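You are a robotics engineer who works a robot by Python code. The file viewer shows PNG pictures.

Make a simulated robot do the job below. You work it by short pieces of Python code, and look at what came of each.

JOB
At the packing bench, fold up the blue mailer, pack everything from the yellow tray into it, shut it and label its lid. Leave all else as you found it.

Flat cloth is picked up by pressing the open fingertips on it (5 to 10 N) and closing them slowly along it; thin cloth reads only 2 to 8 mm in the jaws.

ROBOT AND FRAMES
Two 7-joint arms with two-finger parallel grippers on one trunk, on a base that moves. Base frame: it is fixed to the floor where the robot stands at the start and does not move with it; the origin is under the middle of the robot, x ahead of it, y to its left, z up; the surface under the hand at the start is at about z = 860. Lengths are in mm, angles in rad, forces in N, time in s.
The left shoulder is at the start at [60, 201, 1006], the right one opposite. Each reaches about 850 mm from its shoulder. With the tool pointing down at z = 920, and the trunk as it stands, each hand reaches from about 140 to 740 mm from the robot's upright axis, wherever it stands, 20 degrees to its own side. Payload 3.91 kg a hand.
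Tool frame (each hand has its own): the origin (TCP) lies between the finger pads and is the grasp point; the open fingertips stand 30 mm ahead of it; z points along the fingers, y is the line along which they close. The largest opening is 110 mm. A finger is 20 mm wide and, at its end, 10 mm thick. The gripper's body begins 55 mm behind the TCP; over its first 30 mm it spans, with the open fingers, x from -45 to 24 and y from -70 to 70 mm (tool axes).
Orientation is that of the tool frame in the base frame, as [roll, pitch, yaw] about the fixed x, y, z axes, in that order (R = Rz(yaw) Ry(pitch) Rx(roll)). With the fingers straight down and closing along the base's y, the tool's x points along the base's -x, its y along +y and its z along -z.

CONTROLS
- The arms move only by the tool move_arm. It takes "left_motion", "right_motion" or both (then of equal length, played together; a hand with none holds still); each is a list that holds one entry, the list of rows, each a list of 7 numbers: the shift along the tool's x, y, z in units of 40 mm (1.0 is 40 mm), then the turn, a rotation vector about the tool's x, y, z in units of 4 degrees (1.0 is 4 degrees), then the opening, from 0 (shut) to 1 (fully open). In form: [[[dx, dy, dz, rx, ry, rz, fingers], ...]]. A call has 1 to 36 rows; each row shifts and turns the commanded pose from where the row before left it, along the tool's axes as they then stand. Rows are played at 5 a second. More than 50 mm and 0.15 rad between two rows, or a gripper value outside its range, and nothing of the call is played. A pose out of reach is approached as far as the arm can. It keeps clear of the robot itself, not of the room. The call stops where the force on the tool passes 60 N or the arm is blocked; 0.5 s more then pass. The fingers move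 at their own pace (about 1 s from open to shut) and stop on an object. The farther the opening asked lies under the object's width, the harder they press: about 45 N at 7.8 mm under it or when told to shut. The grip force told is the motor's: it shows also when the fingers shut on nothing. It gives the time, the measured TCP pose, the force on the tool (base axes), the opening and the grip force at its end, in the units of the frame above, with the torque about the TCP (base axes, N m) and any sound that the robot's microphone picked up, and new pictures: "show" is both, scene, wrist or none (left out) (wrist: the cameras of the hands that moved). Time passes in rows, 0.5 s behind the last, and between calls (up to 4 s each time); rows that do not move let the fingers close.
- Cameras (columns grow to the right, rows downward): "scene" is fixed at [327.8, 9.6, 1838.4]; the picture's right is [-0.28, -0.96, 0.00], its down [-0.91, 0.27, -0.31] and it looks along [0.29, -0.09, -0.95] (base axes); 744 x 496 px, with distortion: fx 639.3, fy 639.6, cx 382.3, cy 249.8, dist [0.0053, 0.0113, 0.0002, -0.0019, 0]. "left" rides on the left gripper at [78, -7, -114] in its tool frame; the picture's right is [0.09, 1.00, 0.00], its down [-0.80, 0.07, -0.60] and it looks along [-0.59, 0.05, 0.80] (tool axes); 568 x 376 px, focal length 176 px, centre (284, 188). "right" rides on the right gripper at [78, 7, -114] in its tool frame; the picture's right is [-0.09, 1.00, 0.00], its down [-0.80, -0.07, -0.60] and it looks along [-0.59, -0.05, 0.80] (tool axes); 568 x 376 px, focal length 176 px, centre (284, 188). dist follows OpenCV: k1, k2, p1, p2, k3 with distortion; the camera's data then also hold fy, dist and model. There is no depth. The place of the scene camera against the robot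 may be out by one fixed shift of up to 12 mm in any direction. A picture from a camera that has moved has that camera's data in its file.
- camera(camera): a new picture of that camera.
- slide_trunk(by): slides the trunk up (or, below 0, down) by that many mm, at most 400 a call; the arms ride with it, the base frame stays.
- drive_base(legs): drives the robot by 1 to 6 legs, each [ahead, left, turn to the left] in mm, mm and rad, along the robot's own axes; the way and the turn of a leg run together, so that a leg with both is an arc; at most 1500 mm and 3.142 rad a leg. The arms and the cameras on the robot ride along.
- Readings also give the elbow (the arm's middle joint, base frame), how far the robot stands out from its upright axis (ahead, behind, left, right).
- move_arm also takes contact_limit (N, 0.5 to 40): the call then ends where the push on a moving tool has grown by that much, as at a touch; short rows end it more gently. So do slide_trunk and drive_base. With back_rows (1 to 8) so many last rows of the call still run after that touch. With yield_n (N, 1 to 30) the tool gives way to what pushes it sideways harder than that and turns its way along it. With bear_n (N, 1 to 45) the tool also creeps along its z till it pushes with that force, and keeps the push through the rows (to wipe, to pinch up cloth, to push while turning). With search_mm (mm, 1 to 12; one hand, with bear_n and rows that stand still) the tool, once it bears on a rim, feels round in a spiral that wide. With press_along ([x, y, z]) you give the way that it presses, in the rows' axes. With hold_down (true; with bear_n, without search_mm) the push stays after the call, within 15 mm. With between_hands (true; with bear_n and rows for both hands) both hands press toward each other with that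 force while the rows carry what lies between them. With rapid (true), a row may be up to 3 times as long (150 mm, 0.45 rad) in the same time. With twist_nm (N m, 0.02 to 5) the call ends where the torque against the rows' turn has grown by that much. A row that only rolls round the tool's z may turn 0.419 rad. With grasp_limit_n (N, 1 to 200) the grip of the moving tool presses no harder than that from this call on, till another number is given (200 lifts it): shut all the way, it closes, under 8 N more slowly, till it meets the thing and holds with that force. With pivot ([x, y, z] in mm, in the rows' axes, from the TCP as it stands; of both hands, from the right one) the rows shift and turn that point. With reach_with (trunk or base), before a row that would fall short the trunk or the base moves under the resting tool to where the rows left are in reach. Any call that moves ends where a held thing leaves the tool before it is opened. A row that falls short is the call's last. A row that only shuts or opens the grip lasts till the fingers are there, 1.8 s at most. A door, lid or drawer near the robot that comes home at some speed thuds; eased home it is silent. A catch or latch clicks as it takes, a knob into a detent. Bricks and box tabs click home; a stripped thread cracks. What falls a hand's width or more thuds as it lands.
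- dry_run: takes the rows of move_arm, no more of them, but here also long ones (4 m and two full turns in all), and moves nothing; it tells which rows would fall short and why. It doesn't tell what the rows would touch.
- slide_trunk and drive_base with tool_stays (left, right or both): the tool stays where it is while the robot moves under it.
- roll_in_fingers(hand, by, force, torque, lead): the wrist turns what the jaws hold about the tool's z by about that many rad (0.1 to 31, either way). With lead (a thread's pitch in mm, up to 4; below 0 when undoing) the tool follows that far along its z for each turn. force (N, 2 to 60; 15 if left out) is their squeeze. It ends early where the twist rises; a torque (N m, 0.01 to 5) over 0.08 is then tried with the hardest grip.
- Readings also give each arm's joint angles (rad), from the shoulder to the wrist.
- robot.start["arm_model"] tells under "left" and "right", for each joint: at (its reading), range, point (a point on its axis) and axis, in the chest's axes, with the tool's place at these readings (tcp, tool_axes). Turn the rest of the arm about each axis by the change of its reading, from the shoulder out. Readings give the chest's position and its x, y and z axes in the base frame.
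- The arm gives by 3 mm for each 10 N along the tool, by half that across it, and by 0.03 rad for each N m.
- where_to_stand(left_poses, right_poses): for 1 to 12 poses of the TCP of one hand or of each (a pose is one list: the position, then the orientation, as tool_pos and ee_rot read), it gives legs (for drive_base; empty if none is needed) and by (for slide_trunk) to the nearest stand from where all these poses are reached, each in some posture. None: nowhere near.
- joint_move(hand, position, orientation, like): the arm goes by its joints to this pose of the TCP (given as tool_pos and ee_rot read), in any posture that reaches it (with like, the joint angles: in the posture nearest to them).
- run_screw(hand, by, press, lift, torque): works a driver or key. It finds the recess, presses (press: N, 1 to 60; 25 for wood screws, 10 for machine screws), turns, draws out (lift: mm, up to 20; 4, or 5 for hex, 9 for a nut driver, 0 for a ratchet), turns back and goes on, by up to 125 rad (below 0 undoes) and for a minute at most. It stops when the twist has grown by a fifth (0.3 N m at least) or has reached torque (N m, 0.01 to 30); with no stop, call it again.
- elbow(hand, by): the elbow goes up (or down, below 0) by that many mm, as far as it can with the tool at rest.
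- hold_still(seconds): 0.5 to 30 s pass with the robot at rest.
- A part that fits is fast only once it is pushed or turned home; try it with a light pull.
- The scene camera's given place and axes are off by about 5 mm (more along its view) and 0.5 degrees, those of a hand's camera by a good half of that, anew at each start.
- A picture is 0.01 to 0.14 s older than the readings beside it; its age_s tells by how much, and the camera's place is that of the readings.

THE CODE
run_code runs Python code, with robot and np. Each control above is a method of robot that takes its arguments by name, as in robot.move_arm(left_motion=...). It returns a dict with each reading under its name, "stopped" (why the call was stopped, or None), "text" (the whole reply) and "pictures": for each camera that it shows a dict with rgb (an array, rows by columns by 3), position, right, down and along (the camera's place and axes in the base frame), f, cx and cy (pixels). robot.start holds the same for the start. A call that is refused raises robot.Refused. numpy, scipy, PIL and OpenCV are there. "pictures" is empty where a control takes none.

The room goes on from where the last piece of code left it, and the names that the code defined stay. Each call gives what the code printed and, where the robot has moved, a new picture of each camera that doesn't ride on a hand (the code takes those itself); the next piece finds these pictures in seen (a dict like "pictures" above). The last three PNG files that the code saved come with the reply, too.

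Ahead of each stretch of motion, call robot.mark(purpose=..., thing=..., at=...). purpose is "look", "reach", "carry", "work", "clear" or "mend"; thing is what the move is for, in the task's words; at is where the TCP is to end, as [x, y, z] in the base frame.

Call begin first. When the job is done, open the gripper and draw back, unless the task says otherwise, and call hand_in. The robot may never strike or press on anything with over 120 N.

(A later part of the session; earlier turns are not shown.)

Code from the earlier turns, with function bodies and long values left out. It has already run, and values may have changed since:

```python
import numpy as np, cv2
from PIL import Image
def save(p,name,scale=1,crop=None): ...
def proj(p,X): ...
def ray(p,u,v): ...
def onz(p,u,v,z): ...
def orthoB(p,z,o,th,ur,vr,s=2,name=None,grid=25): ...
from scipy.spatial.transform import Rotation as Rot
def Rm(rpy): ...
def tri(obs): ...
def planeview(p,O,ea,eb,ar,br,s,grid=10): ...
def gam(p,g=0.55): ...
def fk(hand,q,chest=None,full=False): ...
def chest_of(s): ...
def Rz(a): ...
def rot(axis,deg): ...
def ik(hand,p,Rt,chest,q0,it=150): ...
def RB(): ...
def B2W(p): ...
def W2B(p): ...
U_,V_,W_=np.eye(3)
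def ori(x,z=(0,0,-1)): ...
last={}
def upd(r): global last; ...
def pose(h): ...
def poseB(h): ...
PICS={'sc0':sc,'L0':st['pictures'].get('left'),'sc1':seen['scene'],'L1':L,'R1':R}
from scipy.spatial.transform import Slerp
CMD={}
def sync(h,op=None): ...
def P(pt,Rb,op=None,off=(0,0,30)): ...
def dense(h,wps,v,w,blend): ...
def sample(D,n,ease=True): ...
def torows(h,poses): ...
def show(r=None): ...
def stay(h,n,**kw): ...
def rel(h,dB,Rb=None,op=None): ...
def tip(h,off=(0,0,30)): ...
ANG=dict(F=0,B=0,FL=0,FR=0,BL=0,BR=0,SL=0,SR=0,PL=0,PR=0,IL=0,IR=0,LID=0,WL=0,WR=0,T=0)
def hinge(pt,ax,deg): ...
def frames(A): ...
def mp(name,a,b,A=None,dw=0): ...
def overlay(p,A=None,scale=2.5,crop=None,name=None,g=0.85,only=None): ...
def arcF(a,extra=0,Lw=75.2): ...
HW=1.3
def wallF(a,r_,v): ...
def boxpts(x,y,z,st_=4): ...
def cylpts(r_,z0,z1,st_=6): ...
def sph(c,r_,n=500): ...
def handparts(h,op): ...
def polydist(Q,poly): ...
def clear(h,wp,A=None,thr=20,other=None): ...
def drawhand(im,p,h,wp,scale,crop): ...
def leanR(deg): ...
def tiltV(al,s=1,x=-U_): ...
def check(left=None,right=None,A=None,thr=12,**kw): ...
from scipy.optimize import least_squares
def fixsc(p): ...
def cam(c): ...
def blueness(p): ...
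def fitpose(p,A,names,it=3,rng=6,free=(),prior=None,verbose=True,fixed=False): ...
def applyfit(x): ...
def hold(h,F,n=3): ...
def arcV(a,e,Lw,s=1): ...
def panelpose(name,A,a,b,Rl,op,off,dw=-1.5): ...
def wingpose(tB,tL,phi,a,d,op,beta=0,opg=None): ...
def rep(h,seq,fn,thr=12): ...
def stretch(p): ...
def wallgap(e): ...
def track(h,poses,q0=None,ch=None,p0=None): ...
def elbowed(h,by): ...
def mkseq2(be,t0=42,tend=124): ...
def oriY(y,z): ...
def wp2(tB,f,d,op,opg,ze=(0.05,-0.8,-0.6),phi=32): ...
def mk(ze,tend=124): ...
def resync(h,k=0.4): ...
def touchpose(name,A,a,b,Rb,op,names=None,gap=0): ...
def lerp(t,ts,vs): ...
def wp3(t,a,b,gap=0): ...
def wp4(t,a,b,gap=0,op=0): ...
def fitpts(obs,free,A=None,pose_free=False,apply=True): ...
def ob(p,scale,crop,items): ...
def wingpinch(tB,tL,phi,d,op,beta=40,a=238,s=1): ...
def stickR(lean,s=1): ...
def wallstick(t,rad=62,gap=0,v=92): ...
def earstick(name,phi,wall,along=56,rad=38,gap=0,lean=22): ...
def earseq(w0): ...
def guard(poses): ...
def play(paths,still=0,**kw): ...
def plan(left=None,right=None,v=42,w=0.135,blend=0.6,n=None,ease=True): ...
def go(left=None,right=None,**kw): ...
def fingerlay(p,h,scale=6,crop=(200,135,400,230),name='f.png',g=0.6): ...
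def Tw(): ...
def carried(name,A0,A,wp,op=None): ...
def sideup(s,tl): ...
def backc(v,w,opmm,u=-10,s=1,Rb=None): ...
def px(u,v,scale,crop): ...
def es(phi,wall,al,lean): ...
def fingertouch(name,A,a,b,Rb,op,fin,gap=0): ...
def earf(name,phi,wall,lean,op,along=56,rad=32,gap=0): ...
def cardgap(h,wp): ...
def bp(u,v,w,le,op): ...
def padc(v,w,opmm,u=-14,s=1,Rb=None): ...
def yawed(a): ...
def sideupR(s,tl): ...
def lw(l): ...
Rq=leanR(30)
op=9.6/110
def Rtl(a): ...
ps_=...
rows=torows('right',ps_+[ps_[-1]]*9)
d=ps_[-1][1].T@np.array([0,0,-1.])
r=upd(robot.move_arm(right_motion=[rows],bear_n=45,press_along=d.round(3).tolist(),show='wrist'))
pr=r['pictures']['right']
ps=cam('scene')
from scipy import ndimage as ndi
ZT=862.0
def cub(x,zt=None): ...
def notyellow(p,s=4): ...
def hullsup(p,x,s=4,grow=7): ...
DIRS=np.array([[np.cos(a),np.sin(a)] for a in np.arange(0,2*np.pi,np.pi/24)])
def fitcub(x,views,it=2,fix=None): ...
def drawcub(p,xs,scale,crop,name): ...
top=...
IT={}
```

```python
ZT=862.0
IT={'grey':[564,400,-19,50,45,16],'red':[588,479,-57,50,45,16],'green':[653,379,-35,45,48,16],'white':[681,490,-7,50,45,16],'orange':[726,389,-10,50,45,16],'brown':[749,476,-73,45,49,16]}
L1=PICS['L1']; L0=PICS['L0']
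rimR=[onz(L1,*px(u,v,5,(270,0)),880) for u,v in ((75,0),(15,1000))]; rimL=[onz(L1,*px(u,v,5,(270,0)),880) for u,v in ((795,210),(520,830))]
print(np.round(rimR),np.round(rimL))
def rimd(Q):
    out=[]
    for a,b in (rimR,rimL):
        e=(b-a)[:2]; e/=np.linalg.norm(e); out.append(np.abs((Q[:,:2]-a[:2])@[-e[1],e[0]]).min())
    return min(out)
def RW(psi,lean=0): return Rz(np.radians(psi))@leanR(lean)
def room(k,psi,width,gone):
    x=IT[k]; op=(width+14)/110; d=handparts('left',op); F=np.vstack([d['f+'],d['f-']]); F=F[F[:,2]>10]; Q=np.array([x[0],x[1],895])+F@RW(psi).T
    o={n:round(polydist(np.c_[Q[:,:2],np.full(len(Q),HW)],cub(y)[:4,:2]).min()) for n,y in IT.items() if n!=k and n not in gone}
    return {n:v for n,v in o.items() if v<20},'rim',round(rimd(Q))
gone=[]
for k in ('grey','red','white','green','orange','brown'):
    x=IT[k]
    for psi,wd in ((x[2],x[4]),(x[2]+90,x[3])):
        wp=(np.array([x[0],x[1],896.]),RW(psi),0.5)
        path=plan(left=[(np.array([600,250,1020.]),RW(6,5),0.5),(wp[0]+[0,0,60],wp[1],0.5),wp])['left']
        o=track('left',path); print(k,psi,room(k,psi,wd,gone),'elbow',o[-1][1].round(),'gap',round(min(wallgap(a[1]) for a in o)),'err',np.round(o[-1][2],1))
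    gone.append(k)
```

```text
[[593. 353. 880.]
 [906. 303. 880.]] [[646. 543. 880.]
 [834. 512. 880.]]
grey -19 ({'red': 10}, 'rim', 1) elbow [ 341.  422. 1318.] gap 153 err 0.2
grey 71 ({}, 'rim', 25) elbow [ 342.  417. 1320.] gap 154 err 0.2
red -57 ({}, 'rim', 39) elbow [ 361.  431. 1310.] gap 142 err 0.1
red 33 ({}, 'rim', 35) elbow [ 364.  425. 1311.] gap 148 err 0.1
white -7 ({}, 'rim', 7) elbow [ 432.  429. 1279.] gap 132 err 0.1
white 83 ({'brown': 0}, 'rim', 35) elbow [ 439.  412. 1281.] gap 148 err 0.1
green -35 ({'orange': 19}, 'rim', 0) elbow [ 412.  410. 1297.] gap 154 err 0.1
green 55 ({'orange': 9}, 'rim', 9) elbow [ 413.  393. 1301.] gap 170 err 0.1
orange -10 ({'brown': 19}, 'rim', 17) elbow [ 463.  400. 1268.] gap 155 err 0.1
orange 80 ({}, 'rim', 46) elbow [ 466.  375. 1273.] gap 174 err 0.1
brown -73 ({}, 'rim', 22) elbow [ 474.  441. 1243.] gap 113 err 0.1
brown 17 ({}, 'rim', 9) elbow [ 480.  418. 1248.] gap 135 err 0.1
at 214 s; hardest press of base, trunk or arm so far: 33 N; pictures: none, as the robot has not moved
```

```python
x=fitpose(ps,ANG,['T','WR','LID'],free=('LID',)); applyfit(x)
resync('right',0.3); resync('left',0.3)
def hover(k,psi,h,opmm): 
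    x=IT[k]; return (np.array([x[0],x[1],ZT+30+h]),RW(psi),opmm/110)
def back(h,d,up=0,op=None):
    p,Rt,o=CMD[h]; return (p-Rt[:,2]*d+[0,0,up],Rt,op)
pL=[back('left',3,3,0.3),back('left',45,8,0.36),back('left',85,12,0.4),P((-35,235,100),rot(W_,22)@leanR(14),0.5),hover('grey',71,45,68)]
pR=[back('right',3,12,0.3),back('right',45,18,0.36),back('right',85,24,0.4),P((-35,-235,135),rot(W_,15)@leanR(18),0.4)]
PS=plan(pL,pR,v=42,blend=0.5)
n_=len(PS['left']); print(n_)
for a,b in zip(PS['left'],PS['right']): print(W2B(a[0]+30*a[1][:,2]).round(),round(a[2]*110),{k:v for k,v in clear('left',a,ANG,8).items()},W2B(b[0]+30*b[1][:,2]).round(),round(b[2]*110),{k:v for k,v in clear('right',b,ANG,8).items()})
print(robot.dry_run(left_motion=[torows('left',PS['left'])],right_motion=[torows('right',PS['right'])])['text'])
for nm,p_ in (('plate',(840,400,896)),('white',(681,490,896))):
    q=plan(left=[P((-35,235,100),leanR(14),0.5),(np.array(p_,float)+[0,0,60],RW(81),0.5),(np.array(p_,float),RW(81),0.5)])['left']
    print(nm,robot.dry_run(left_motion=[torows('left',q)])['text'])
```

```text
fit 111 pts du,dv,dth [ 4.22 -1.86 -0.48] {'LID': np.float64(-13.4)} med 0.27
14
[ -9. 126.  17.] 24 {'f-/FL': 8, 'f-/PL': 5, 'f-/IL': 3, 'body/FL': 7, 'body/SL': 3, 'body/PL': 3, 'body/IL': 3} [  -9. -128.    6.] 17 {'f+/bench': 0, 'f+/BR': 4, 'f+/FR': 2, 'f+/SR': 4, 'f+/PR': 0, 'f+/IR': -1, 'f-/bench': 1, 'f-/SR': 6, 'f-/PR': 6, 'body/F': 3, 'body/FR': -1, 'body/SR': -1, 'body/PR': -1, 'body/IR': -1}
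[-18. 125.  38.] 36 {} [ -11. -128.   15.] 28 {'f+/FR': 8, 'f+/PR': 6, 'f+/IR': 3, 'body/F': 6, 'body/FR': 3, 'body/SR': 0, 'body/PR': -1, 'body/IR': -1}
[-34. 125.  72.] 41 {} [ -16. -128.   29.] 35 {'f+/IR': 7}
[-43. 136.  95.] 45 {} [ -24. -127.   45.] 37 {}
[-42. 166.  99.] 48 {} [ -32. -127.   62.] 40 {}
[-39. 198.  99.] 51 {} [ -39. -127.   79.] 42 {}
[-36. 229.  99.] 55 {} [ -44. -132.   93.] 44 {}
[-34. 254.  92.] 57 {} [ -46. -143.  103.] 44 {}
[-32. 276.  84.] 59 {} [ -45. -159.  110.] 44 {}
[-30. 298.  75.] 61 {} [ -42. -177.  116.] 44 {}
[-29. 320.  67.] 63 {} [ -40. -195.  122.] 44 {}
[-27. 342.  58.] 65 {} [ -38. -213.  128.] 44 {}
[-25. 359.  51.] 67 {} [ -36. -227.  132.] 44 {}
[-25. 369.  47.] 68 {} [ -35. -235.  135.] 44 {}
every row is in reach
plate every row is in reach
white every row is in reach
at 214 s; hardest press of base, trunk or arm so far: 33 N; pictures: scene
```

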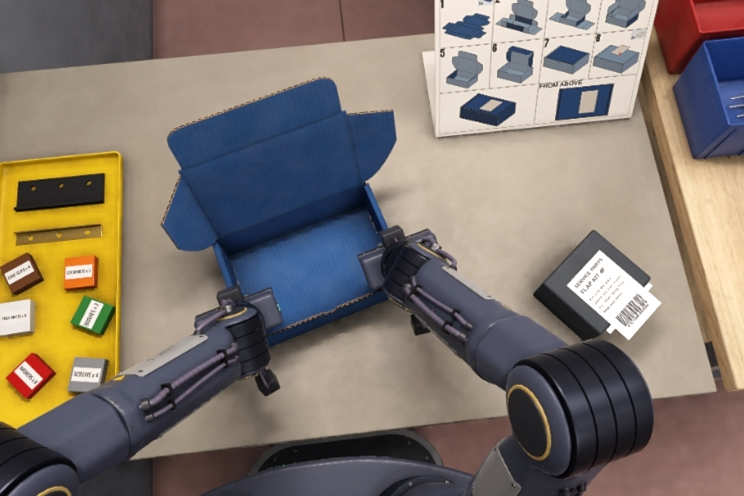

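```python
robot.mark(purpose='clear',thing='blue mailer',at=pL[2][0].round().tolist())
r=play({'left':[rel('left',(0,0,1),op=0.3)],'right':[rel('right',(0,0,9),op=0.3)]})
robot.mark(purpose='reach',thing='grey carton in the yellow tray',at=pL[-1][0].round().tolist())
PS=plan(pL[1:],pR[1:],v=42,blend=0.5)
r=play(PS,show='wrist')
pl=r['pictures']['left']; ps=cam('scene'); PICS['Lg']=pl
print(wallgap(np.array(last['left_elbow'])))
drawcub(pl,IT.values(),2,(0,0,568,376),'l.png')
overlay(ps,ANG,scale=3,crop=(120,30,520,400),name='s.png')
```

```text
left tip [ -7.  126.   14.1] z [ 0.462  0.041 -0.886] x [-0.89  0.01 -0.46] F [2.5 1.2 6.7] M [-0.03  0.38 -0.03] w 32.3 g 0.1 err [ 0.  -0.3  2.2] q [-0.78  0.5  -0.27  2.17 -1.08  0.62  1.69]
right tip [  -6.6 -124.1   13.9] z [ 0.483 -0.057 -0.874] x [-0.88 -0.01 -0.48] F [ 0.4 -3.9 19.2] M [0.22 0.91 0.34] w 32.6 g 0.1 err [1.5 4.7 4. ] q [-0.42  0.43 -0.26  2.1  -0.94  0.28  0.73]
t 214.5 stopped: None ["left joints allow a turn about the tool's z of: [4.887, -3.316]", "right joints allow a turn about the tool's z of: [4.363, -4.014]", 'hardest press of base, trunk or arm so far: 33 N', 'stops so far: 3, the hardest at 74 N']
left tip [-25.8 368.6  54.1] z [ 0.009  0.021 -1.   ] x [-0.42 -0.91 -0.02] F [-0.   0.6  0.4] M [0.02 0.03 0.  ] w 67.5 g 0.0 err [-1.6 -0.6  6.7] q [-0.33  0.05 -0.58  2.07 -0.4   0.97  1.38]
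right tip [ -35.  -228.5  135. ] z [ 0.315  0.052 -0.948] x [-0.92 -0.25 -0.32] F [0.1 0.3 0.3] M [-0.03  0.01 -0.03] w 43.7 g 0.0 err [-0.5  7.3 -0.1] q [-0.11  0.19 -0.13  1.72 -0.21  0.94 -0.5 ]
t 219.0 stopped: None ["left joints allow a turn about the tool's z of: [4.363, -1.571]", "right joints allow a turn about the tool's z of: [3.665, -2.618]", 'hardest press of base, trunk or arm so far: 33 N', 'stops so far: 3, the hardest at 74 N']
158.2115
at 219 s; hardest press of base, trunk or arm so far: 33 N; pictures: scene, l.png, s.png
```

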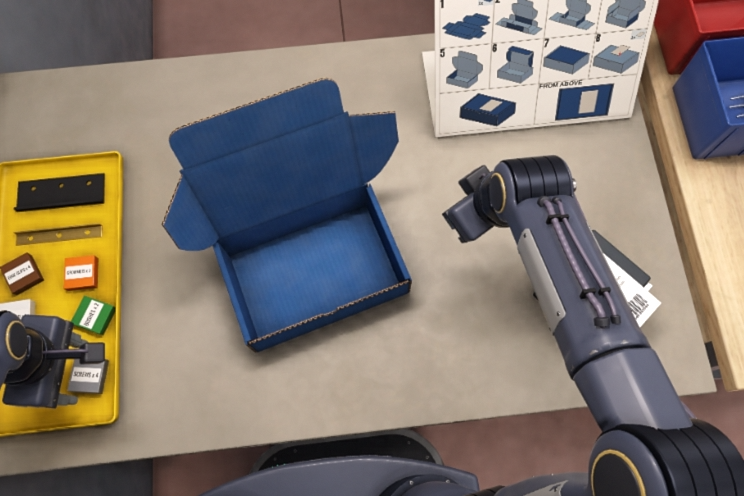

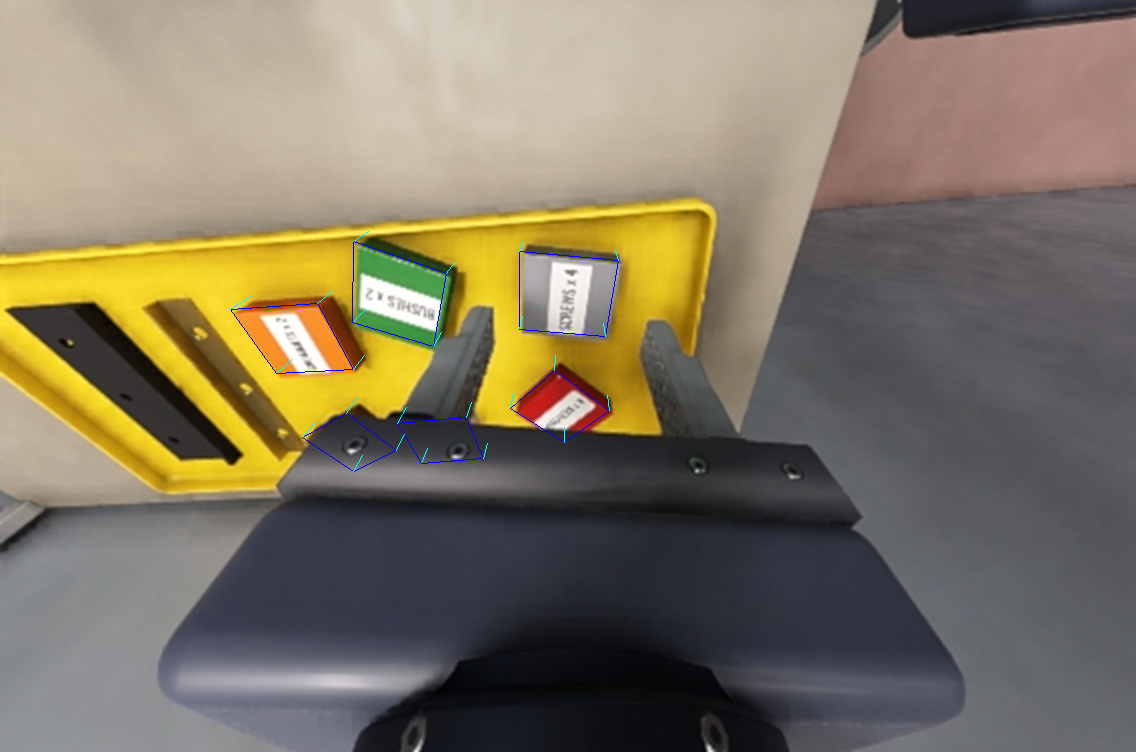

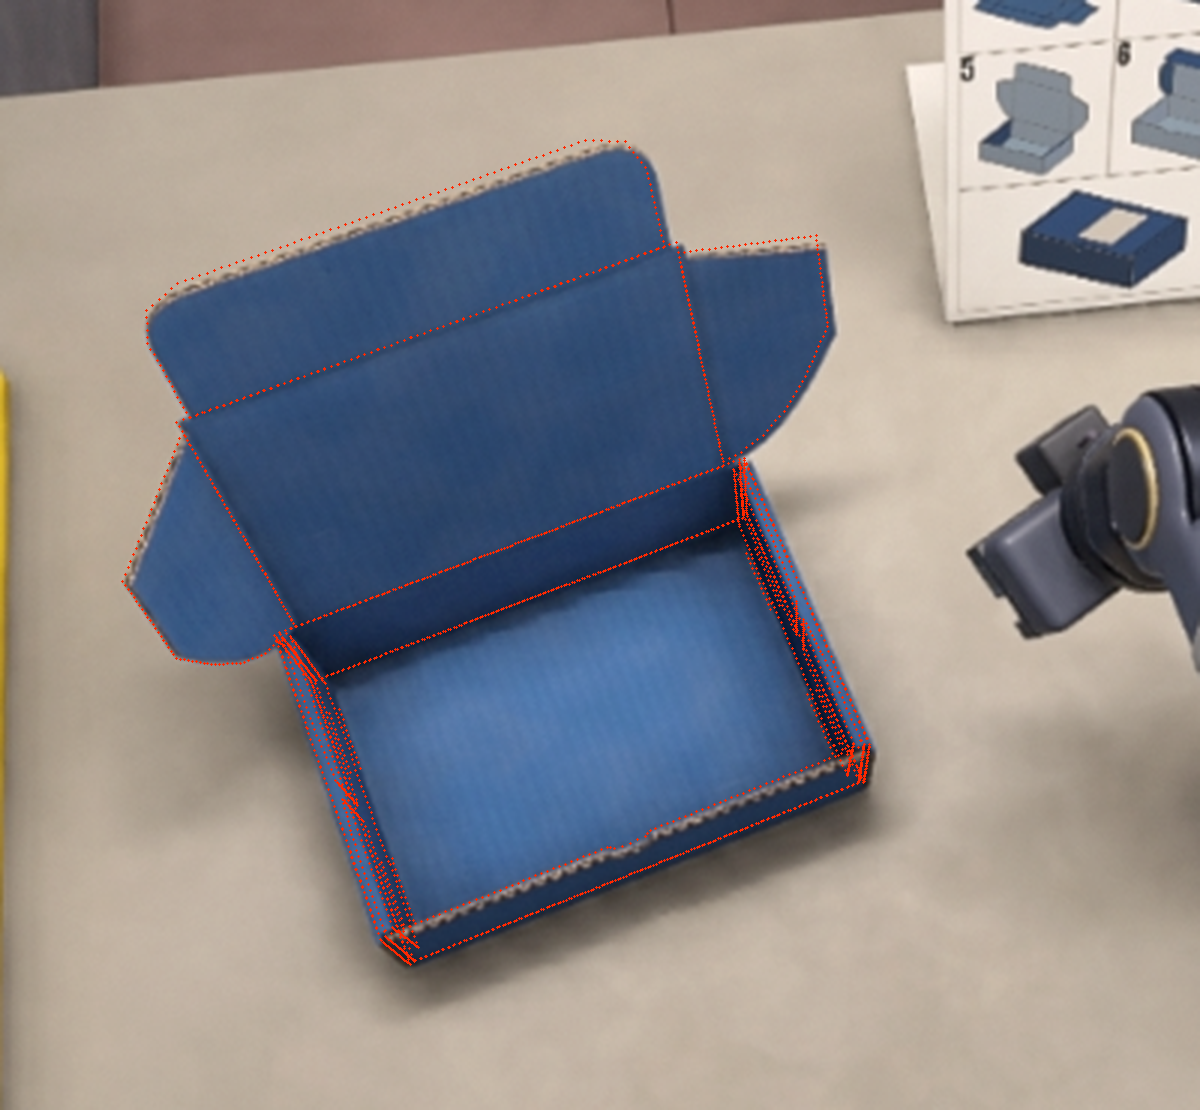

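```python
sync('left',68/110); sync('right',0.4)
x=fitpose(ps,ANG,['T','WR','LID','F','SL','SR','floor','WL'],free=('LID','WL')); 
obs=ob(ps,3,(120,30),[('F',-153.5,123,392,940),('F',-153.5,-123,862,750),('floor',-82,126.5,413,966),('floor',-82,-126.5,869,783),('B',156.5,-123,738,464),('SL',82,201,278,636),('T',315,114.5,183,422),('T',315,-114.5,683,244)])
fitpts(obs,['LID','F'],pose_free=True,apply=False)
save(gam(pl,0.8),'l.png',scale=6,crop=(0,130,190,255))
drawcub(pl,IT.values(),6,(160,105,330,225),'l2.png')
```

```text
fit 370 pts du,dv,dth [-3.92 -1.02 -0.42] {'LID': np.float64(-14.2), 'WL': np.float64(46.3)} med 0.5
[-1.64 -1.62 -0.14] {'LID': -15.0, 'F': 89.3} [0.6 2.1 0.4 0.2 1.8 0.2 0.4 0.6]
at 219 s; hardest press of base, trunk or arm so far: 33 N; pictures: l.png, l2.png
```

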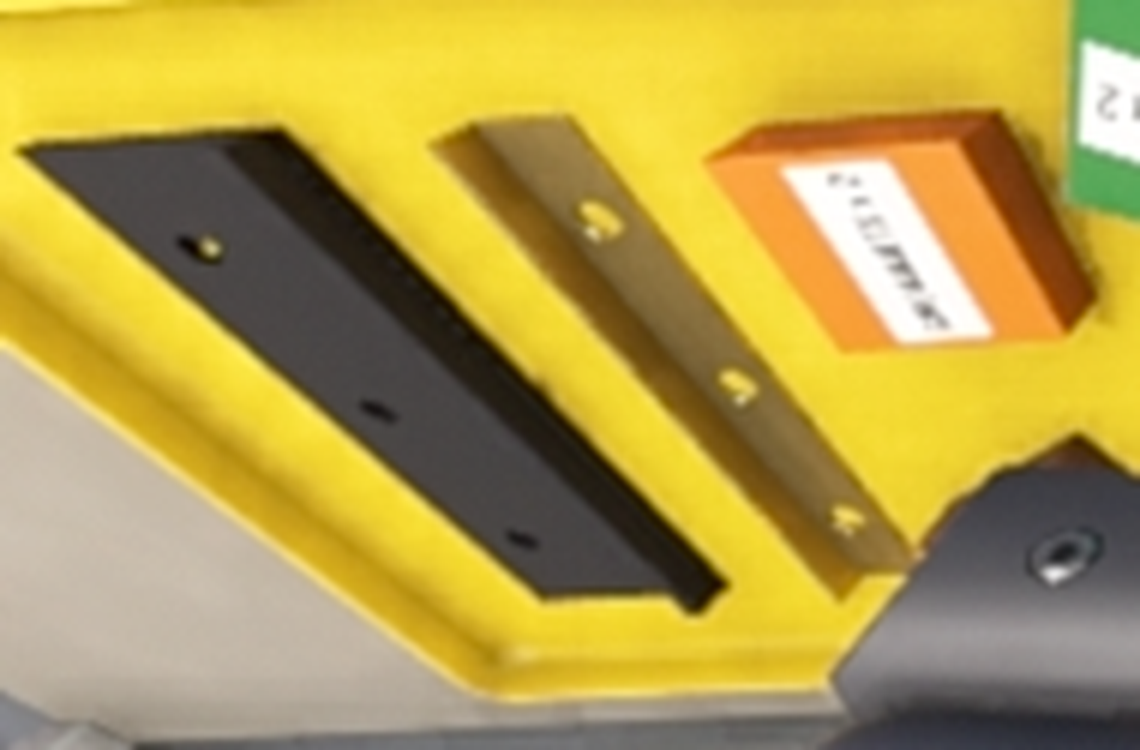

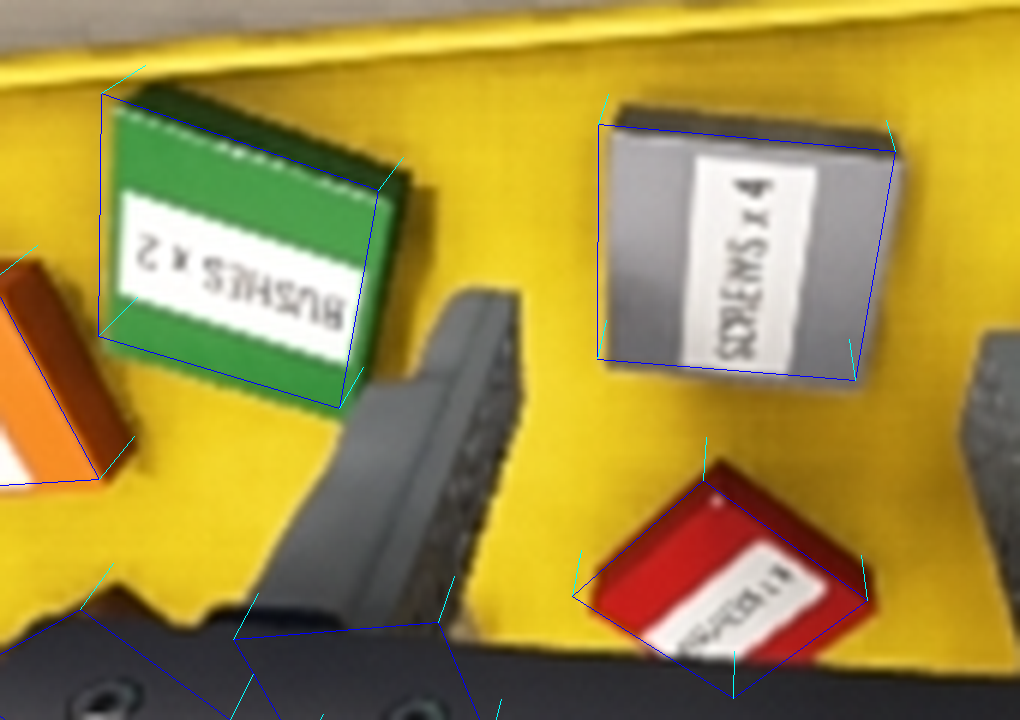

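```python
applyfit([-2.5,-1.3,-0.25]); ANG.update(LID=-14.5,B=89.3,F=89.3,WL=46.3)
for k in IT: IT[k][0]+=-1.5; IT[k][1]+=2
RP=rot(W_,90)@leanR(0)   # fingers along u, camera to the right
def via(p,u,v,w,Rb,op): return P((u,v,w),Rb,op)
def Rmix(Ra,Rb_,f): return Slerp([0,1],Rot.from_matrix([Ra,Rb_]))(f).as_matrix()
def carry(g,u,v,wt,far=False,Rp=None):
    "from grasp pose g into the box; wt = tips' height there"
    Rp=RB()@(RP if Rp is None else Rp); gB=W2B(g[0]); mk=lambda pt,f:(B2W(pt)+[0,0,30],Rmix(g[1],Rp,f),0.0)
    w=[(g[0]+[0,0,38],g[1],0.0)]
    if far: w+=[mk((max(gB[0]-110,20),min(gB[1],300)-15,92),0.4),mk((min(u,-5),190,106),0.8)]
    else: w+=[mk((u+(gB[0]-u)*0.3,205,106),0.6)]
    w+=[mk((u,min(v+22,85),104),0.95),mk((u,v,78),1),mk((u,v,wt+10),1)]
    PS=plan(left=None,right=None,n=1) if False else None
    old=CMD['left']; CMD['left']=list(g)
    out=plan(left=w,v=44,blend=0.5)['left']; CMD['left']=old
    return out+[mk((u,v,wt+2),1),mk((u,v,wt),1)]
def chk(poses,half=24,drop=5,thr=9):
    for p_ in poses:
        t=W2B(p_[0]+30*p_[1][:,2]); c={k:v for k,v in clear('left',(p_[0],p_[1],0.45),ANG,thr,(*pose('right'),CMD['right'][2])).items() if 'bench' not in k}
        if abs(t[1]-122)<half+8 and t[2]-drop<86: c['LOW']=t.round()
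        if c: print(t.round(),c)
def pick(k,psi,opmm,place,far=False,h=4.5,F=18):
    x=IT[k]; g0=(np.array([x[0],x[1],ZT+30+h]),RW(psi),opmm/110); g=(g0[0],g0[1],0.0)
    down=plan(left=[(g0[0]+[0,0,7],g0[1],g0[2])],v=26,ease=False)['left']+[g0]
    cs=carry(g,place[0],place[1],place[2]+h+0.7,far); chk(cs)
    return down+[g],cs
d_,c_=pick('grey',71,68,(-24,-60,3))
print(len(d_),len(c_))
robot.mark(purpose='reach',thing='grey carton',at=d_[-1][0].round().tolist())
r=play({'left':d_},grasp_limit_n=18)
```

```text
[-24. -56.  71.] {'cam/other': 24}
4 16
left tip [-25.3 373.4   5. ] z [ 0.001 -0.007 -1.   ] x [-0.42 -0.91  0.01] F [-0.5 -0.3  0.7] M [ 0.01 -0.04 -0.02] w 49.1 g 16.3 err [-0.4  1.7 -1.9] q [-0.24  0.17 -0.61  2.12 -0.32  0.78  1.26]
right tip [ -31.5 -227.3  135.2] z [ 0.314  0.053 -0.948] x [-0.91 -0.25 -0.32] F [-0.1  0.2 -0.2] M [ 0.02 -0.    0.  ] w 43.7 g 0.2 err [0.  0.  0.2] q [-0.11  0.19 -0.13  1.72 -0.21  0.94 -0.5 ]
t 221.6 stopped: None ["left joints allow a turn about the tool's z of: [4.363, -3.142]", 'hardest press of base, trunk or arm so far: 33 N', 'stops so far: 3, the hardest at 74 N']
at 222 s; hardest press of base, trunk or arm so far: 33 N; pictures: scene
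```

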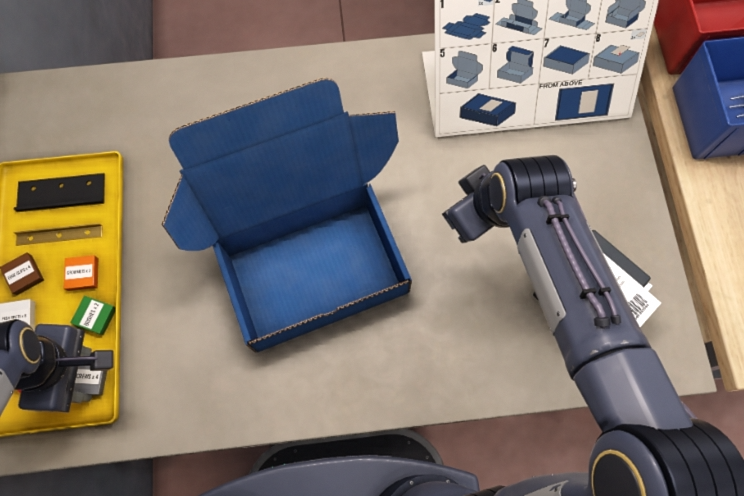

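```python
c_=carry(tuple(CMD['left']),-24,-55,6.5); chk(c_)
robot.mark(purpose='carry',thing='grey carton',at=c_[-1][0].round().tolist())
r=play({'left':c_},show='wrist')
pl=r['pictures']['left']; overlay(pl,ANG,scale=2,name='l.png',only=['floor','F','B','IL','IR','LID'])
```

```text
[-24. -51.  69.] {'cam/other': 27}
left tip [-24.2 -58.2   7.6] z [-0.003 -0.005 -1.   ] x [ 0. -1.  0.] F [0.1 0.4 0.2] M [ 0.01 -0.01 -0.02] w 49.1 g 16.3 err [-0.1 -3.1  1.1] q [-0.83  0.92 -0.28  1.44 -0.06  1.02  2.51]
right tip [ -30.5 -228.4  135.2] z [ 0.317  0.051 -0.947] x [-0.91 -0.25 -0.32] F [0.1 0.2 0.3] M [ 0.01 -0.02  0.04] w 43.7 g 0.0 err [ 0.9 -1.   0.2] q [-0.11  0.19 -0.13  1.72 -0.21  0.94 -0.5 ]
t 225.7 stopped: None ["left joints allow a turn about the tool's z of: [6.109, -1.222]", 'hardest press of base, trunk or arm so far: 33 N', 'stops so far: 3, the hardest at 74 N']
at 226 s; hardest press of base, trunk or arm so far: 33 N; pictures: scene, l.png
```

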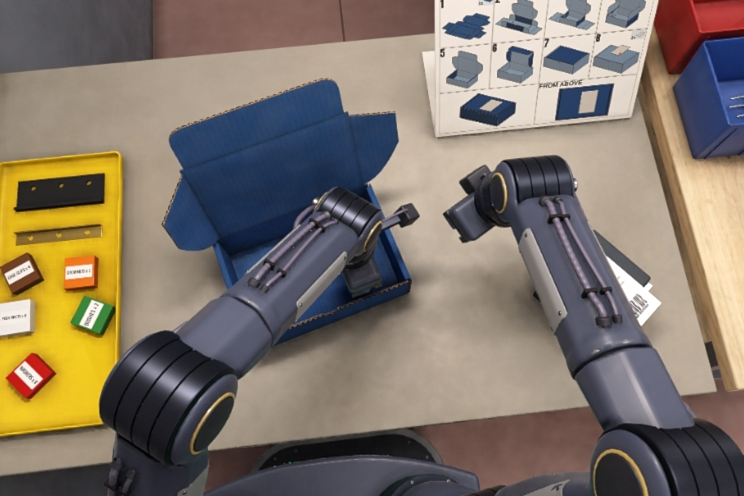

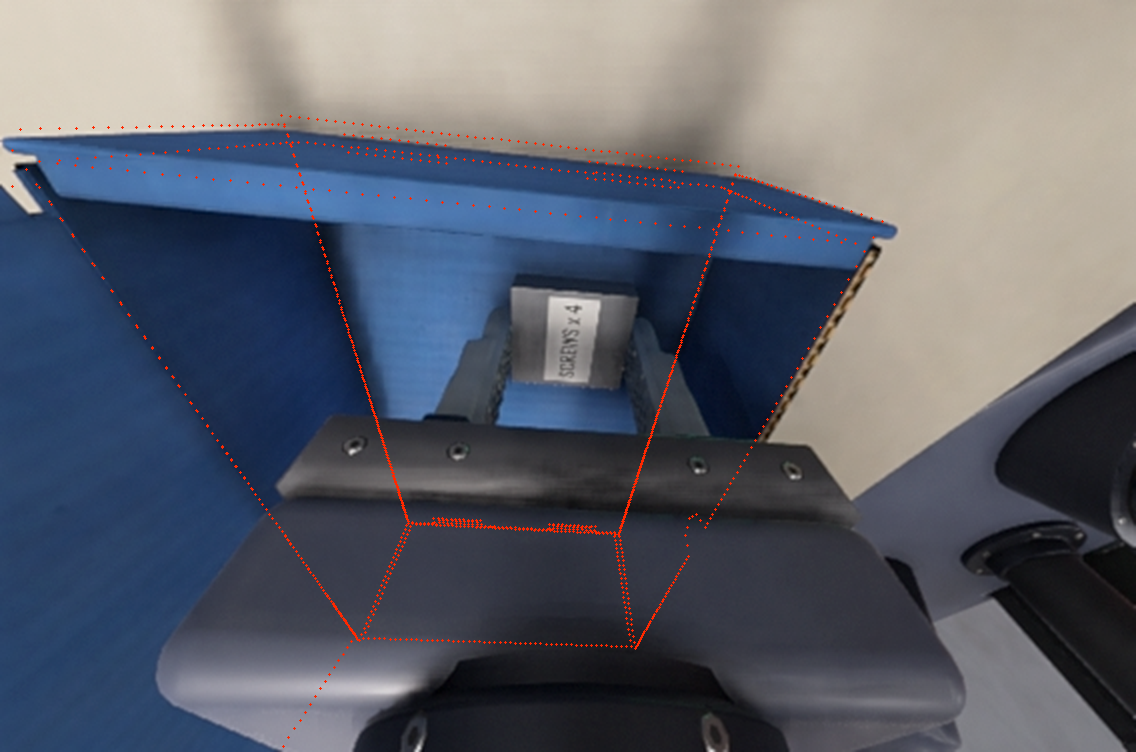

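```python
def fetch(g0,far=False,lower=2.0,oprel=58,lift=100):
    "let go in the box and go to grasp pose g0"
    p,Rt,_=CMD['left']; t=W2B(p-[0,0,30]); p0=(p-[0,0,lower],Rt,oprel/110); gB=W2B(g0[0])
    mk=lambda pt,f,op:(B2W(pt)+[0,0,30],Rmix(Rt,g0[1],f),op)
    w=[mk((t[0],t[1],max(72,t[2]+25)),0,oprel/110),mk((t[0],min(t[1]+25,90),lift),0.05,oprel/110)]
    if far: w+=[mk((min(t[0],-5),190,lift),0.25,g0[2]),mk((max(gB[0]-110,20),min(gB[1],300)-15,88),0.6,g0[2])]
    else: w+=[mk((t[0]+(gB[0]-t[0])*0.3,195,lift),0.4,g0[2])]
    w+=[(g0[0]+[0,0,42],g0[1],g0[2]),(g0[0]+[0,0,8],g0[1],g0[2])]
    old=CMD['left']; CMD['left']=list(p0); out=plan(left=w,v=45,blend=0.5)['left']; CMD['left']=old
    chk(out,half=12,drop=0)
    return [p0,p0],out+[g0,(g0[0],g0[1],0.0)]
def grasp(k,psi,opmm,h=5.0):
    x=IT[k]; return (np.array([x[0],x[1],ZT+30+h]),RW(psi),opmm/110)
def dofetch(k,g0,**kw):
    a,b=fetch(g0,**kw); print('rows',len(b),'gap',round(min(wallgap(e[1]) for e in track('left',b))))
    robot.mark(purpose='clear',thing='packed item',at=a[0][0].round().tolist())
    a_=[(a[0][0],a[0][1],0.0),a[1]]
    r=play({'left':a_})
    robot.mark(purpose='reach',thing=k,at=g0[0].round().tolist())
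    r=play({'left':b},grasp_limit_n=18,show='wrist'); print('wallgap',wallgap(np.array(last['left_elbow'])))
    return r
r=dofetch('red carton',grasp('red',123,64))
save(r['pictures']['left'],'l.png',scale=2); PICS['Lr']=r['pictures']['left']
```

```text
[-24. -51.  64.] {'cam/other': 29}
rows 18 gap 170
left tip [-24.5 -56.    5.2] z [-0.003 -0.003 -1.   ] x [ 0. -1.  0.] F [ 0.1  0.7 -0.1] M [ 0.03  0.07 -0.01] w 58.2 g 0.0 err [-0.4 -0.9  0.7] q [-0.83  0.92 -0.28  1.44 -0.06  1.01  2.51]
right tip [ -30.5 -228.5  135.2] z [ 0.317  0.051 -0.947] x [-0.91 -0.25 -0.32] F [-0.9  0.5  0.1] M [-0.01  0.01  0.02] w 43.7 g 0.1 err [ 0.9 -1.1  0.2] q [-0.11  0.19 -0.13  1.72 -0.21  0.94 -0.5 ]
t 226.6 stopped: None ["left joints allow a turn about the tool's z of: [6.109, -1.222]", 'hardest press of base, trunk or arm so far: 33 N', 'stops so far: 3, the hardest at 74 N']
left tip [  6.1 449.3   5. ] z [ 0.001 -0.002 -1.   ] x [ 0.46 -0.89  0.  ] F [-0.2 -0.2  2. ] M [0.   0.01 0.02] w 45.0 g 16.3 err [-0.9  1.2 -2.4] q [-0.15  0.27 -0.79  1.94 -0.13  0.81  1.79]
right tip [ -31.2 -226.5  135.1] z [ 0.315  0.053 -0.947] x [-0.91 -0.25 -0.32] F [ 0.7  0.  -0.4] M [ 0.01 -0.04  0.01] w 43.7 g 0.1 err [0.3 0.9 0.1] q [-0.11  0.19 -0.13  1.72 -0.21  0.94 -0.5 ]
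t 232.7 stopped: None ["left joints allow a turn about the tool's z of: [5.061, -2.269]", 'hardest press of base, trunk or arm so far: 33 N', 'stops so far: 3, the hardest at 74 N']
wallgap 167.173
at 233 s; hardest press of base, trunk or arm so far: 33 N; pictures: scene, l.png
```

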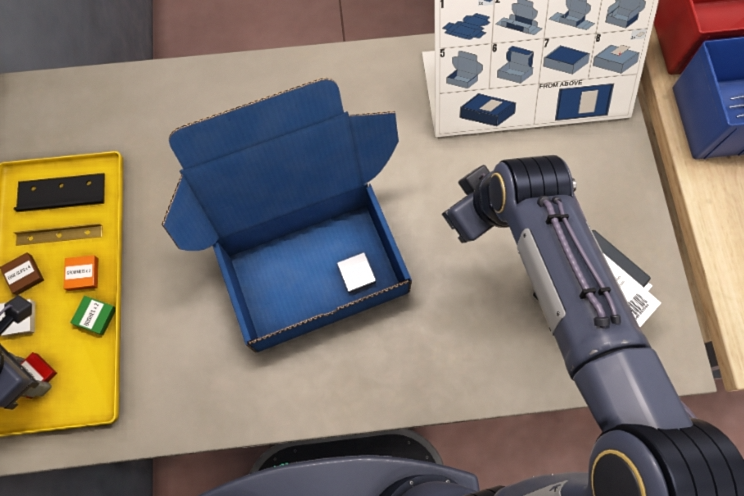

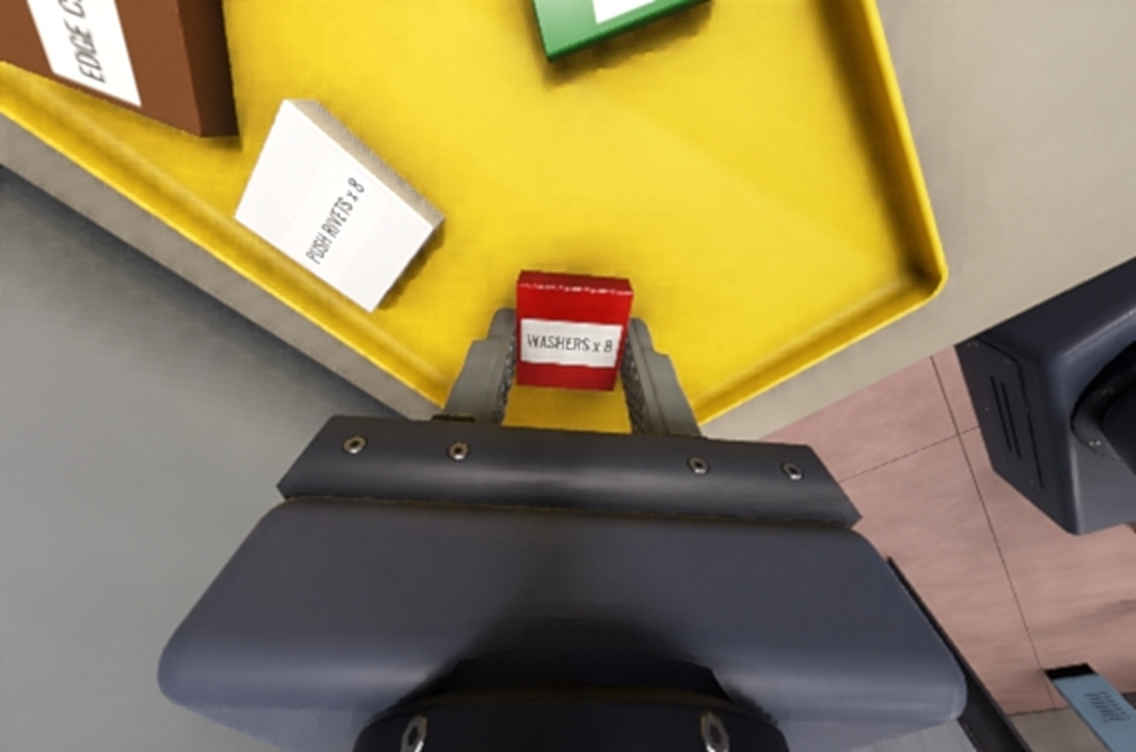

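```python
p=PICS['Lr']
def fitc(p,x0,pts,zt=864.0,free=(0,1,2,3,4,5),freez=False):
    "pts: pixel (scale 2) of top corners then ('b',u,v) bottom ones; matched to nearest model corner"
    x0=np.r_[x0,zt]; uv=proj(p,cub(x0[:6],x0[6])); idx=[]
    for q in pts:
        t=np.array(px(q[1],q[2],2,(0,0))); o=0 if q[0]=='t' else 4; idx.append((o+np.argmin(np.linalg.norm(uv[o:o+4]-t,axis=1)),t))
    w=np.array([0.01 if i in free else 100 for i in range(6)]+[0.01 if freez else 100])
    s=least_squares(lambda x:np.r_[np.concatenate([proj(p,cub(x[:6],x[6]))[i]-t for i,t in idx]),(x-x0)*w],x0)
    print(s.x.round(1),np.abs(s.fun[:2*len(idx)]).max().round(1)); return s.x
xr=fitc(p,[*IT['red'][:4],45.3,16],[('t',517,284),('t',633,293),('t',613,390),('t',517,384),('b',520,270),('b',630,279)],free=(0,1,2,3,5),freez=True)
xw=fitc(p,IT['white'],[('t',284,99),('t',436,226),('t',371,312),('t',235,216),('b',446,217),('b',316,101)],zt=xr[6])
print(IT['white'],pose('left')[0])
c_=carry(tuple(CMD['left']),-24,-1,5.0); chk(c_,half=26)
robot.mark(purpose='carry',thing='red carton',at=c_[-1][0].round().tolist())
r=play({'left':c_},show='wrist')
pl=r['pictures']['left']; save(pl,'l.png',scale=2)
```

```text
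[585.6 482.  -56.6  48.6  45.3  14.1 864.9] 0.7
[678.5 493.7  -6.9  49.2  44.8  15.5 864.9] 1.0
[679.5, 492, -7, 50, 45, 16] [585.5 482.1 894.6]
left tip [-24.8  -2.5   5.4] z [ 0.008 -0.001 -1.   ] x [ 0. -1.  0.] F [-0.2 -0.5 -0.1] M [-0.02  0.01 -0.03] w 45.0 g 16.1 err [-1.1 -1.5  0.4] q [-0.81  0.8  -0.31  1.62 -0.09  0.93  2.47]
right tip [ -31.1 -228.5  135.8] z [ 0.315  0.054 -0.948] x [-0.91 -0.25 -0.32] F [ 0.7 -0.2 -0.5] M [-0.01  0.02  0.03] w 43.7 g 0.1 err [ 0.4 -1.1  0.8] q [-0.11  0.19 -0.13  1.72 -0.21  0.94 -0.5 ]
t 236.9 stopped: None ["left joints allow a turn about the tool's z of: [6.109, -1.396]", 'hardest press of base, trunk or arm so far: 33 N', 'stops so far: 3, the hardest at 74 N']
at 237 s; hardest press of base, trunk or arm so far: 33 N; pictures: scene, l.png
```

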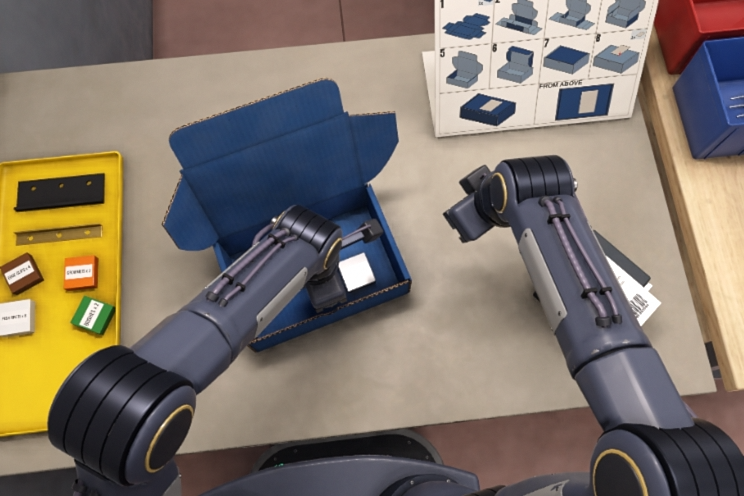

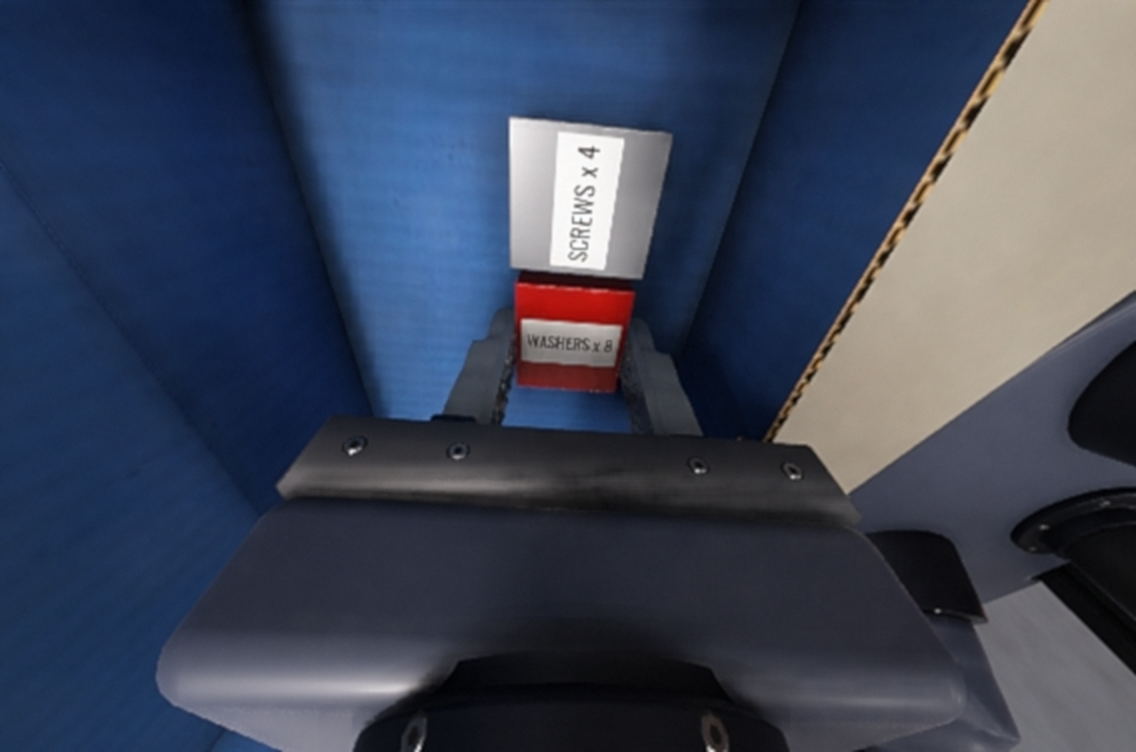

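```python
ZT=864.5
for k in IT: IT[k][5]=15; IT[k][0]+=-0.8; IT[k][1]+=1
r=dofetch('orange carton',grasp('orange',80,66,h=4),far=True,lower=1.8,oprel=55)
p=r['pictures']['left']; PICS['Lo']=p
drawcub(p,[IT[k] for k in ('orange','green','brown','white')],2,(0,0,568,376),'l.png')
```

```text
rows 16 gap 188
left tip [-24.2  -1.6   3.2] z [ 0.006 -0.001 -1.   ] x [ 0.01 -1.    0.  ] F [-0.7 -0.6 -0.3] M [ 0.01  0.01 -0.03] w 55.1 g 0.1 err [-0.4 -0.5 -0. ] q [-0.8   0.8  -0.31  1.62 -0.09  0.92  2.47]
right tip [ -31.1 -228.6  135.8] z [ 0.315  0.054 -0.948] x [-0.91 -0.25 -0.32] F [ 0.5  0.7 -0.1] M [ 0.02  0.01 -0.03] w 43.7 g 0.1 err [ 0.4 -1.2  0.8] q [-0.11  0.19 -0.13  1.72 -0.21  0.94 -0.5 ]
t 237.6 stopped: None ["left joints allow a turn about the tool's z of: [6.109, -1.396]", 'hardest press of base, trunk or arm so far: 33 N', 'stops so far: 3, the hardest at 74 N']
left tip [134.4 346.9   9.6] z [ 0.003 -0.002 -1.   ] x [-0.27 -0.96  0.  ] F [0.4 0.7 0.3] M [0.01 0.02 0.01] w 48.9 g 17.2 err [-0.1  1.3  0.7] q [-0.1   0.58 -0.49  1.53 -0.08  0.98  1.3 ]
right tip [ -31.7 -226.1  136. ] z [ 0.313  0.054 -0.948] x [-0.92 -0.25 -0.32] F [-0.7  0.2  0. ] M [-0.01  0.01 -0.03] w 43.7 g 0.0 err [-0.2  1.2  1. ] q [-0.11  0.19 -0.13  1.72 -0.21  0.94 -0.5 ]
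t 242.5 stopped: None ["left joints allow a turn about the tool's z of: [4.712, -2.443]", 'hardest press of base, trunk or arm so far: 33 N', 'stops so far: 3, the hardest at 74 N']
wallgap 186.24349999999998
at 243 s; hardest press of base, trunk or arm so far: 33 N; pictures: scene, l.png
```

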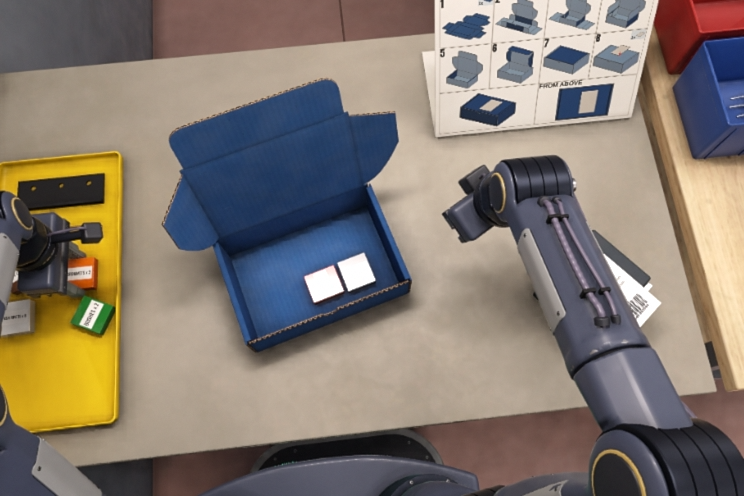

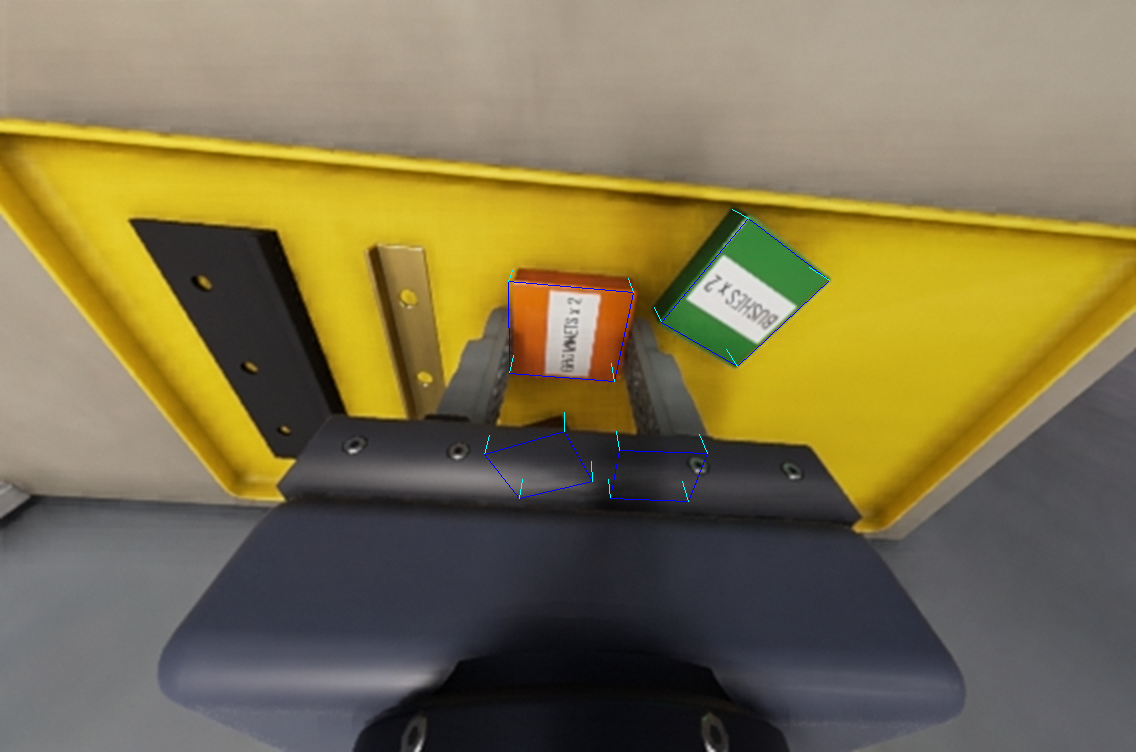

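```python
def docarry(name,u,v,support,far=False,half=26,Rp=None):
    hh=tip('left')[2]-(ZT-859.6); wt=support+hh
    c_=carry(tuple(CMD['left']),u,v,wt+1.5,far,Rp); chk(c_,half=half,drop=hh)
    robot.mark(purpose='carry',thing=name,at=c_[-1][0].round().tolist())
    r=play({'left':c_},show='wrist')
    assert not r['stopped'] and abs(last['left_ft_force'][2])<8 and last['left_grasp_force']>8
    return r,float(np.clip(tip('left')[2]-wt-0.3,0,4))
r,lo=docarry('orange carton',-24,54,3,far=True); print('lower',lo); save(r['pictures']['left'],'l1.png',scale=1.5)
r=dofetch('green carton',grasp('green',55,62,h=3.5),lower=lo,oprel=58)
p=r['pictures']['left']; PICS['Lgr']=p
drawcub(p,[IT[k] for k in ('green','brown','white')],2,(0,0,568,376),'l.png')
```

```text
left tip [-24.   52.   10.2] z [ 0.005 -0.003 -1.   ] x [ 0. -1.  0.] F [ 0.4 -0.1 -0.6] M [0.01 0.01 0.01] w 48.4 g 16.4 err [-0.1 -1.9  1. ] q [-0.78  0.69 -0.36  1.77 -0.11  0.88  2.4 ]
right tip [ -31.3 -227.5  134.7] z [ 0.315  0.053 -0.947] x [-0.91 -0.25 -0.32] F [ 0.3  1.5 -0.6] M [0.   0.01 0.03] w 43.7 g 0.2 err [ 0.2 -0.1 -0.3] q [-0.11  0.19 -0.13  1.72 -0.21  0.94 -0.5 ]
t 246.0 stopped: None ["left joints allow a turn about the tool's z of: [6.109, -1.571]", 'hardest press of base, trunk or arm so far: 33 N', 'stops so far: 3, the hardest at 74 N']
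lower 2.2002427778327815
rows 13 gap 178
left tip [-24.7  53.3   7.1] z [ 0.005 -0.001 -1.   ] x [ 0. -1.  0.] F [-0.1 -0.5 -0.3] M [ 0.02 -0.   -0.03] w 57.6 g 0.1 err [-0.8 -0.7  0.1] q [-0.77  0.69 -0.36  1.77 -0.11  0.87  2.39]
right tip [ -31.2 -227.4  134.7] z [ 0.315  0.055 -0.948] x [-0.91 -0.25 -0.32] F [-0.9  0.7 -0.1] M [ 0.03 -0.01 -0.03] w 43.7 g 0.1 err [ 0.3 -0.1 -0.3] q [-0.11  0.19 -0.13  1.72 -0.21  0.94 -0.5 ]
t 246.9 stopped: None ["left joints allow a turn about the tool's z of: [6.109, -1.571]", 'hardest press of base, trunk or arm so far: 33 N', 'stops so far: 3, the hardest at 74 N']
left tip [ 61.4 345.6   7.5] z [ 0.001 -0.005 -1.   ] x [-0.65 -0.76  0.  ] F [-0.2 -0.3  1.3] M [0.02 0.05 0.  ] w 45.2 g 16.7 err [ 0.6  2.7 -0.9] q [-0.14  0.4  -0.46  1.83 -0.21  0.86  0.97]
right tip [ -31.  -227.   134.6] z [ 0.315  0.055 -0.948] x [-0.91 -0.25 -0.32] F [-0.3  0.8  0.3] M [ 0.    0.   -0.01] w 43.7 g 0.1 err [ 0.4  0.3 -0.4] q [-0.11  0.19 -0.13  1.72 -0.21  0.94 -0.5 ]
t 251.6 stopped: None ["left joints allow a turn about the tool's z of: [4.363, -3.142]", 'hardest press of base, trunk or arm so far: 33 N', 'stops so far: 3, the hardest at 74 N']
wallgap 177.0915
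at 252 s; hardest press of base, trunk or arm so far: 33 N; pictures: scene, l1.png, l.png
```

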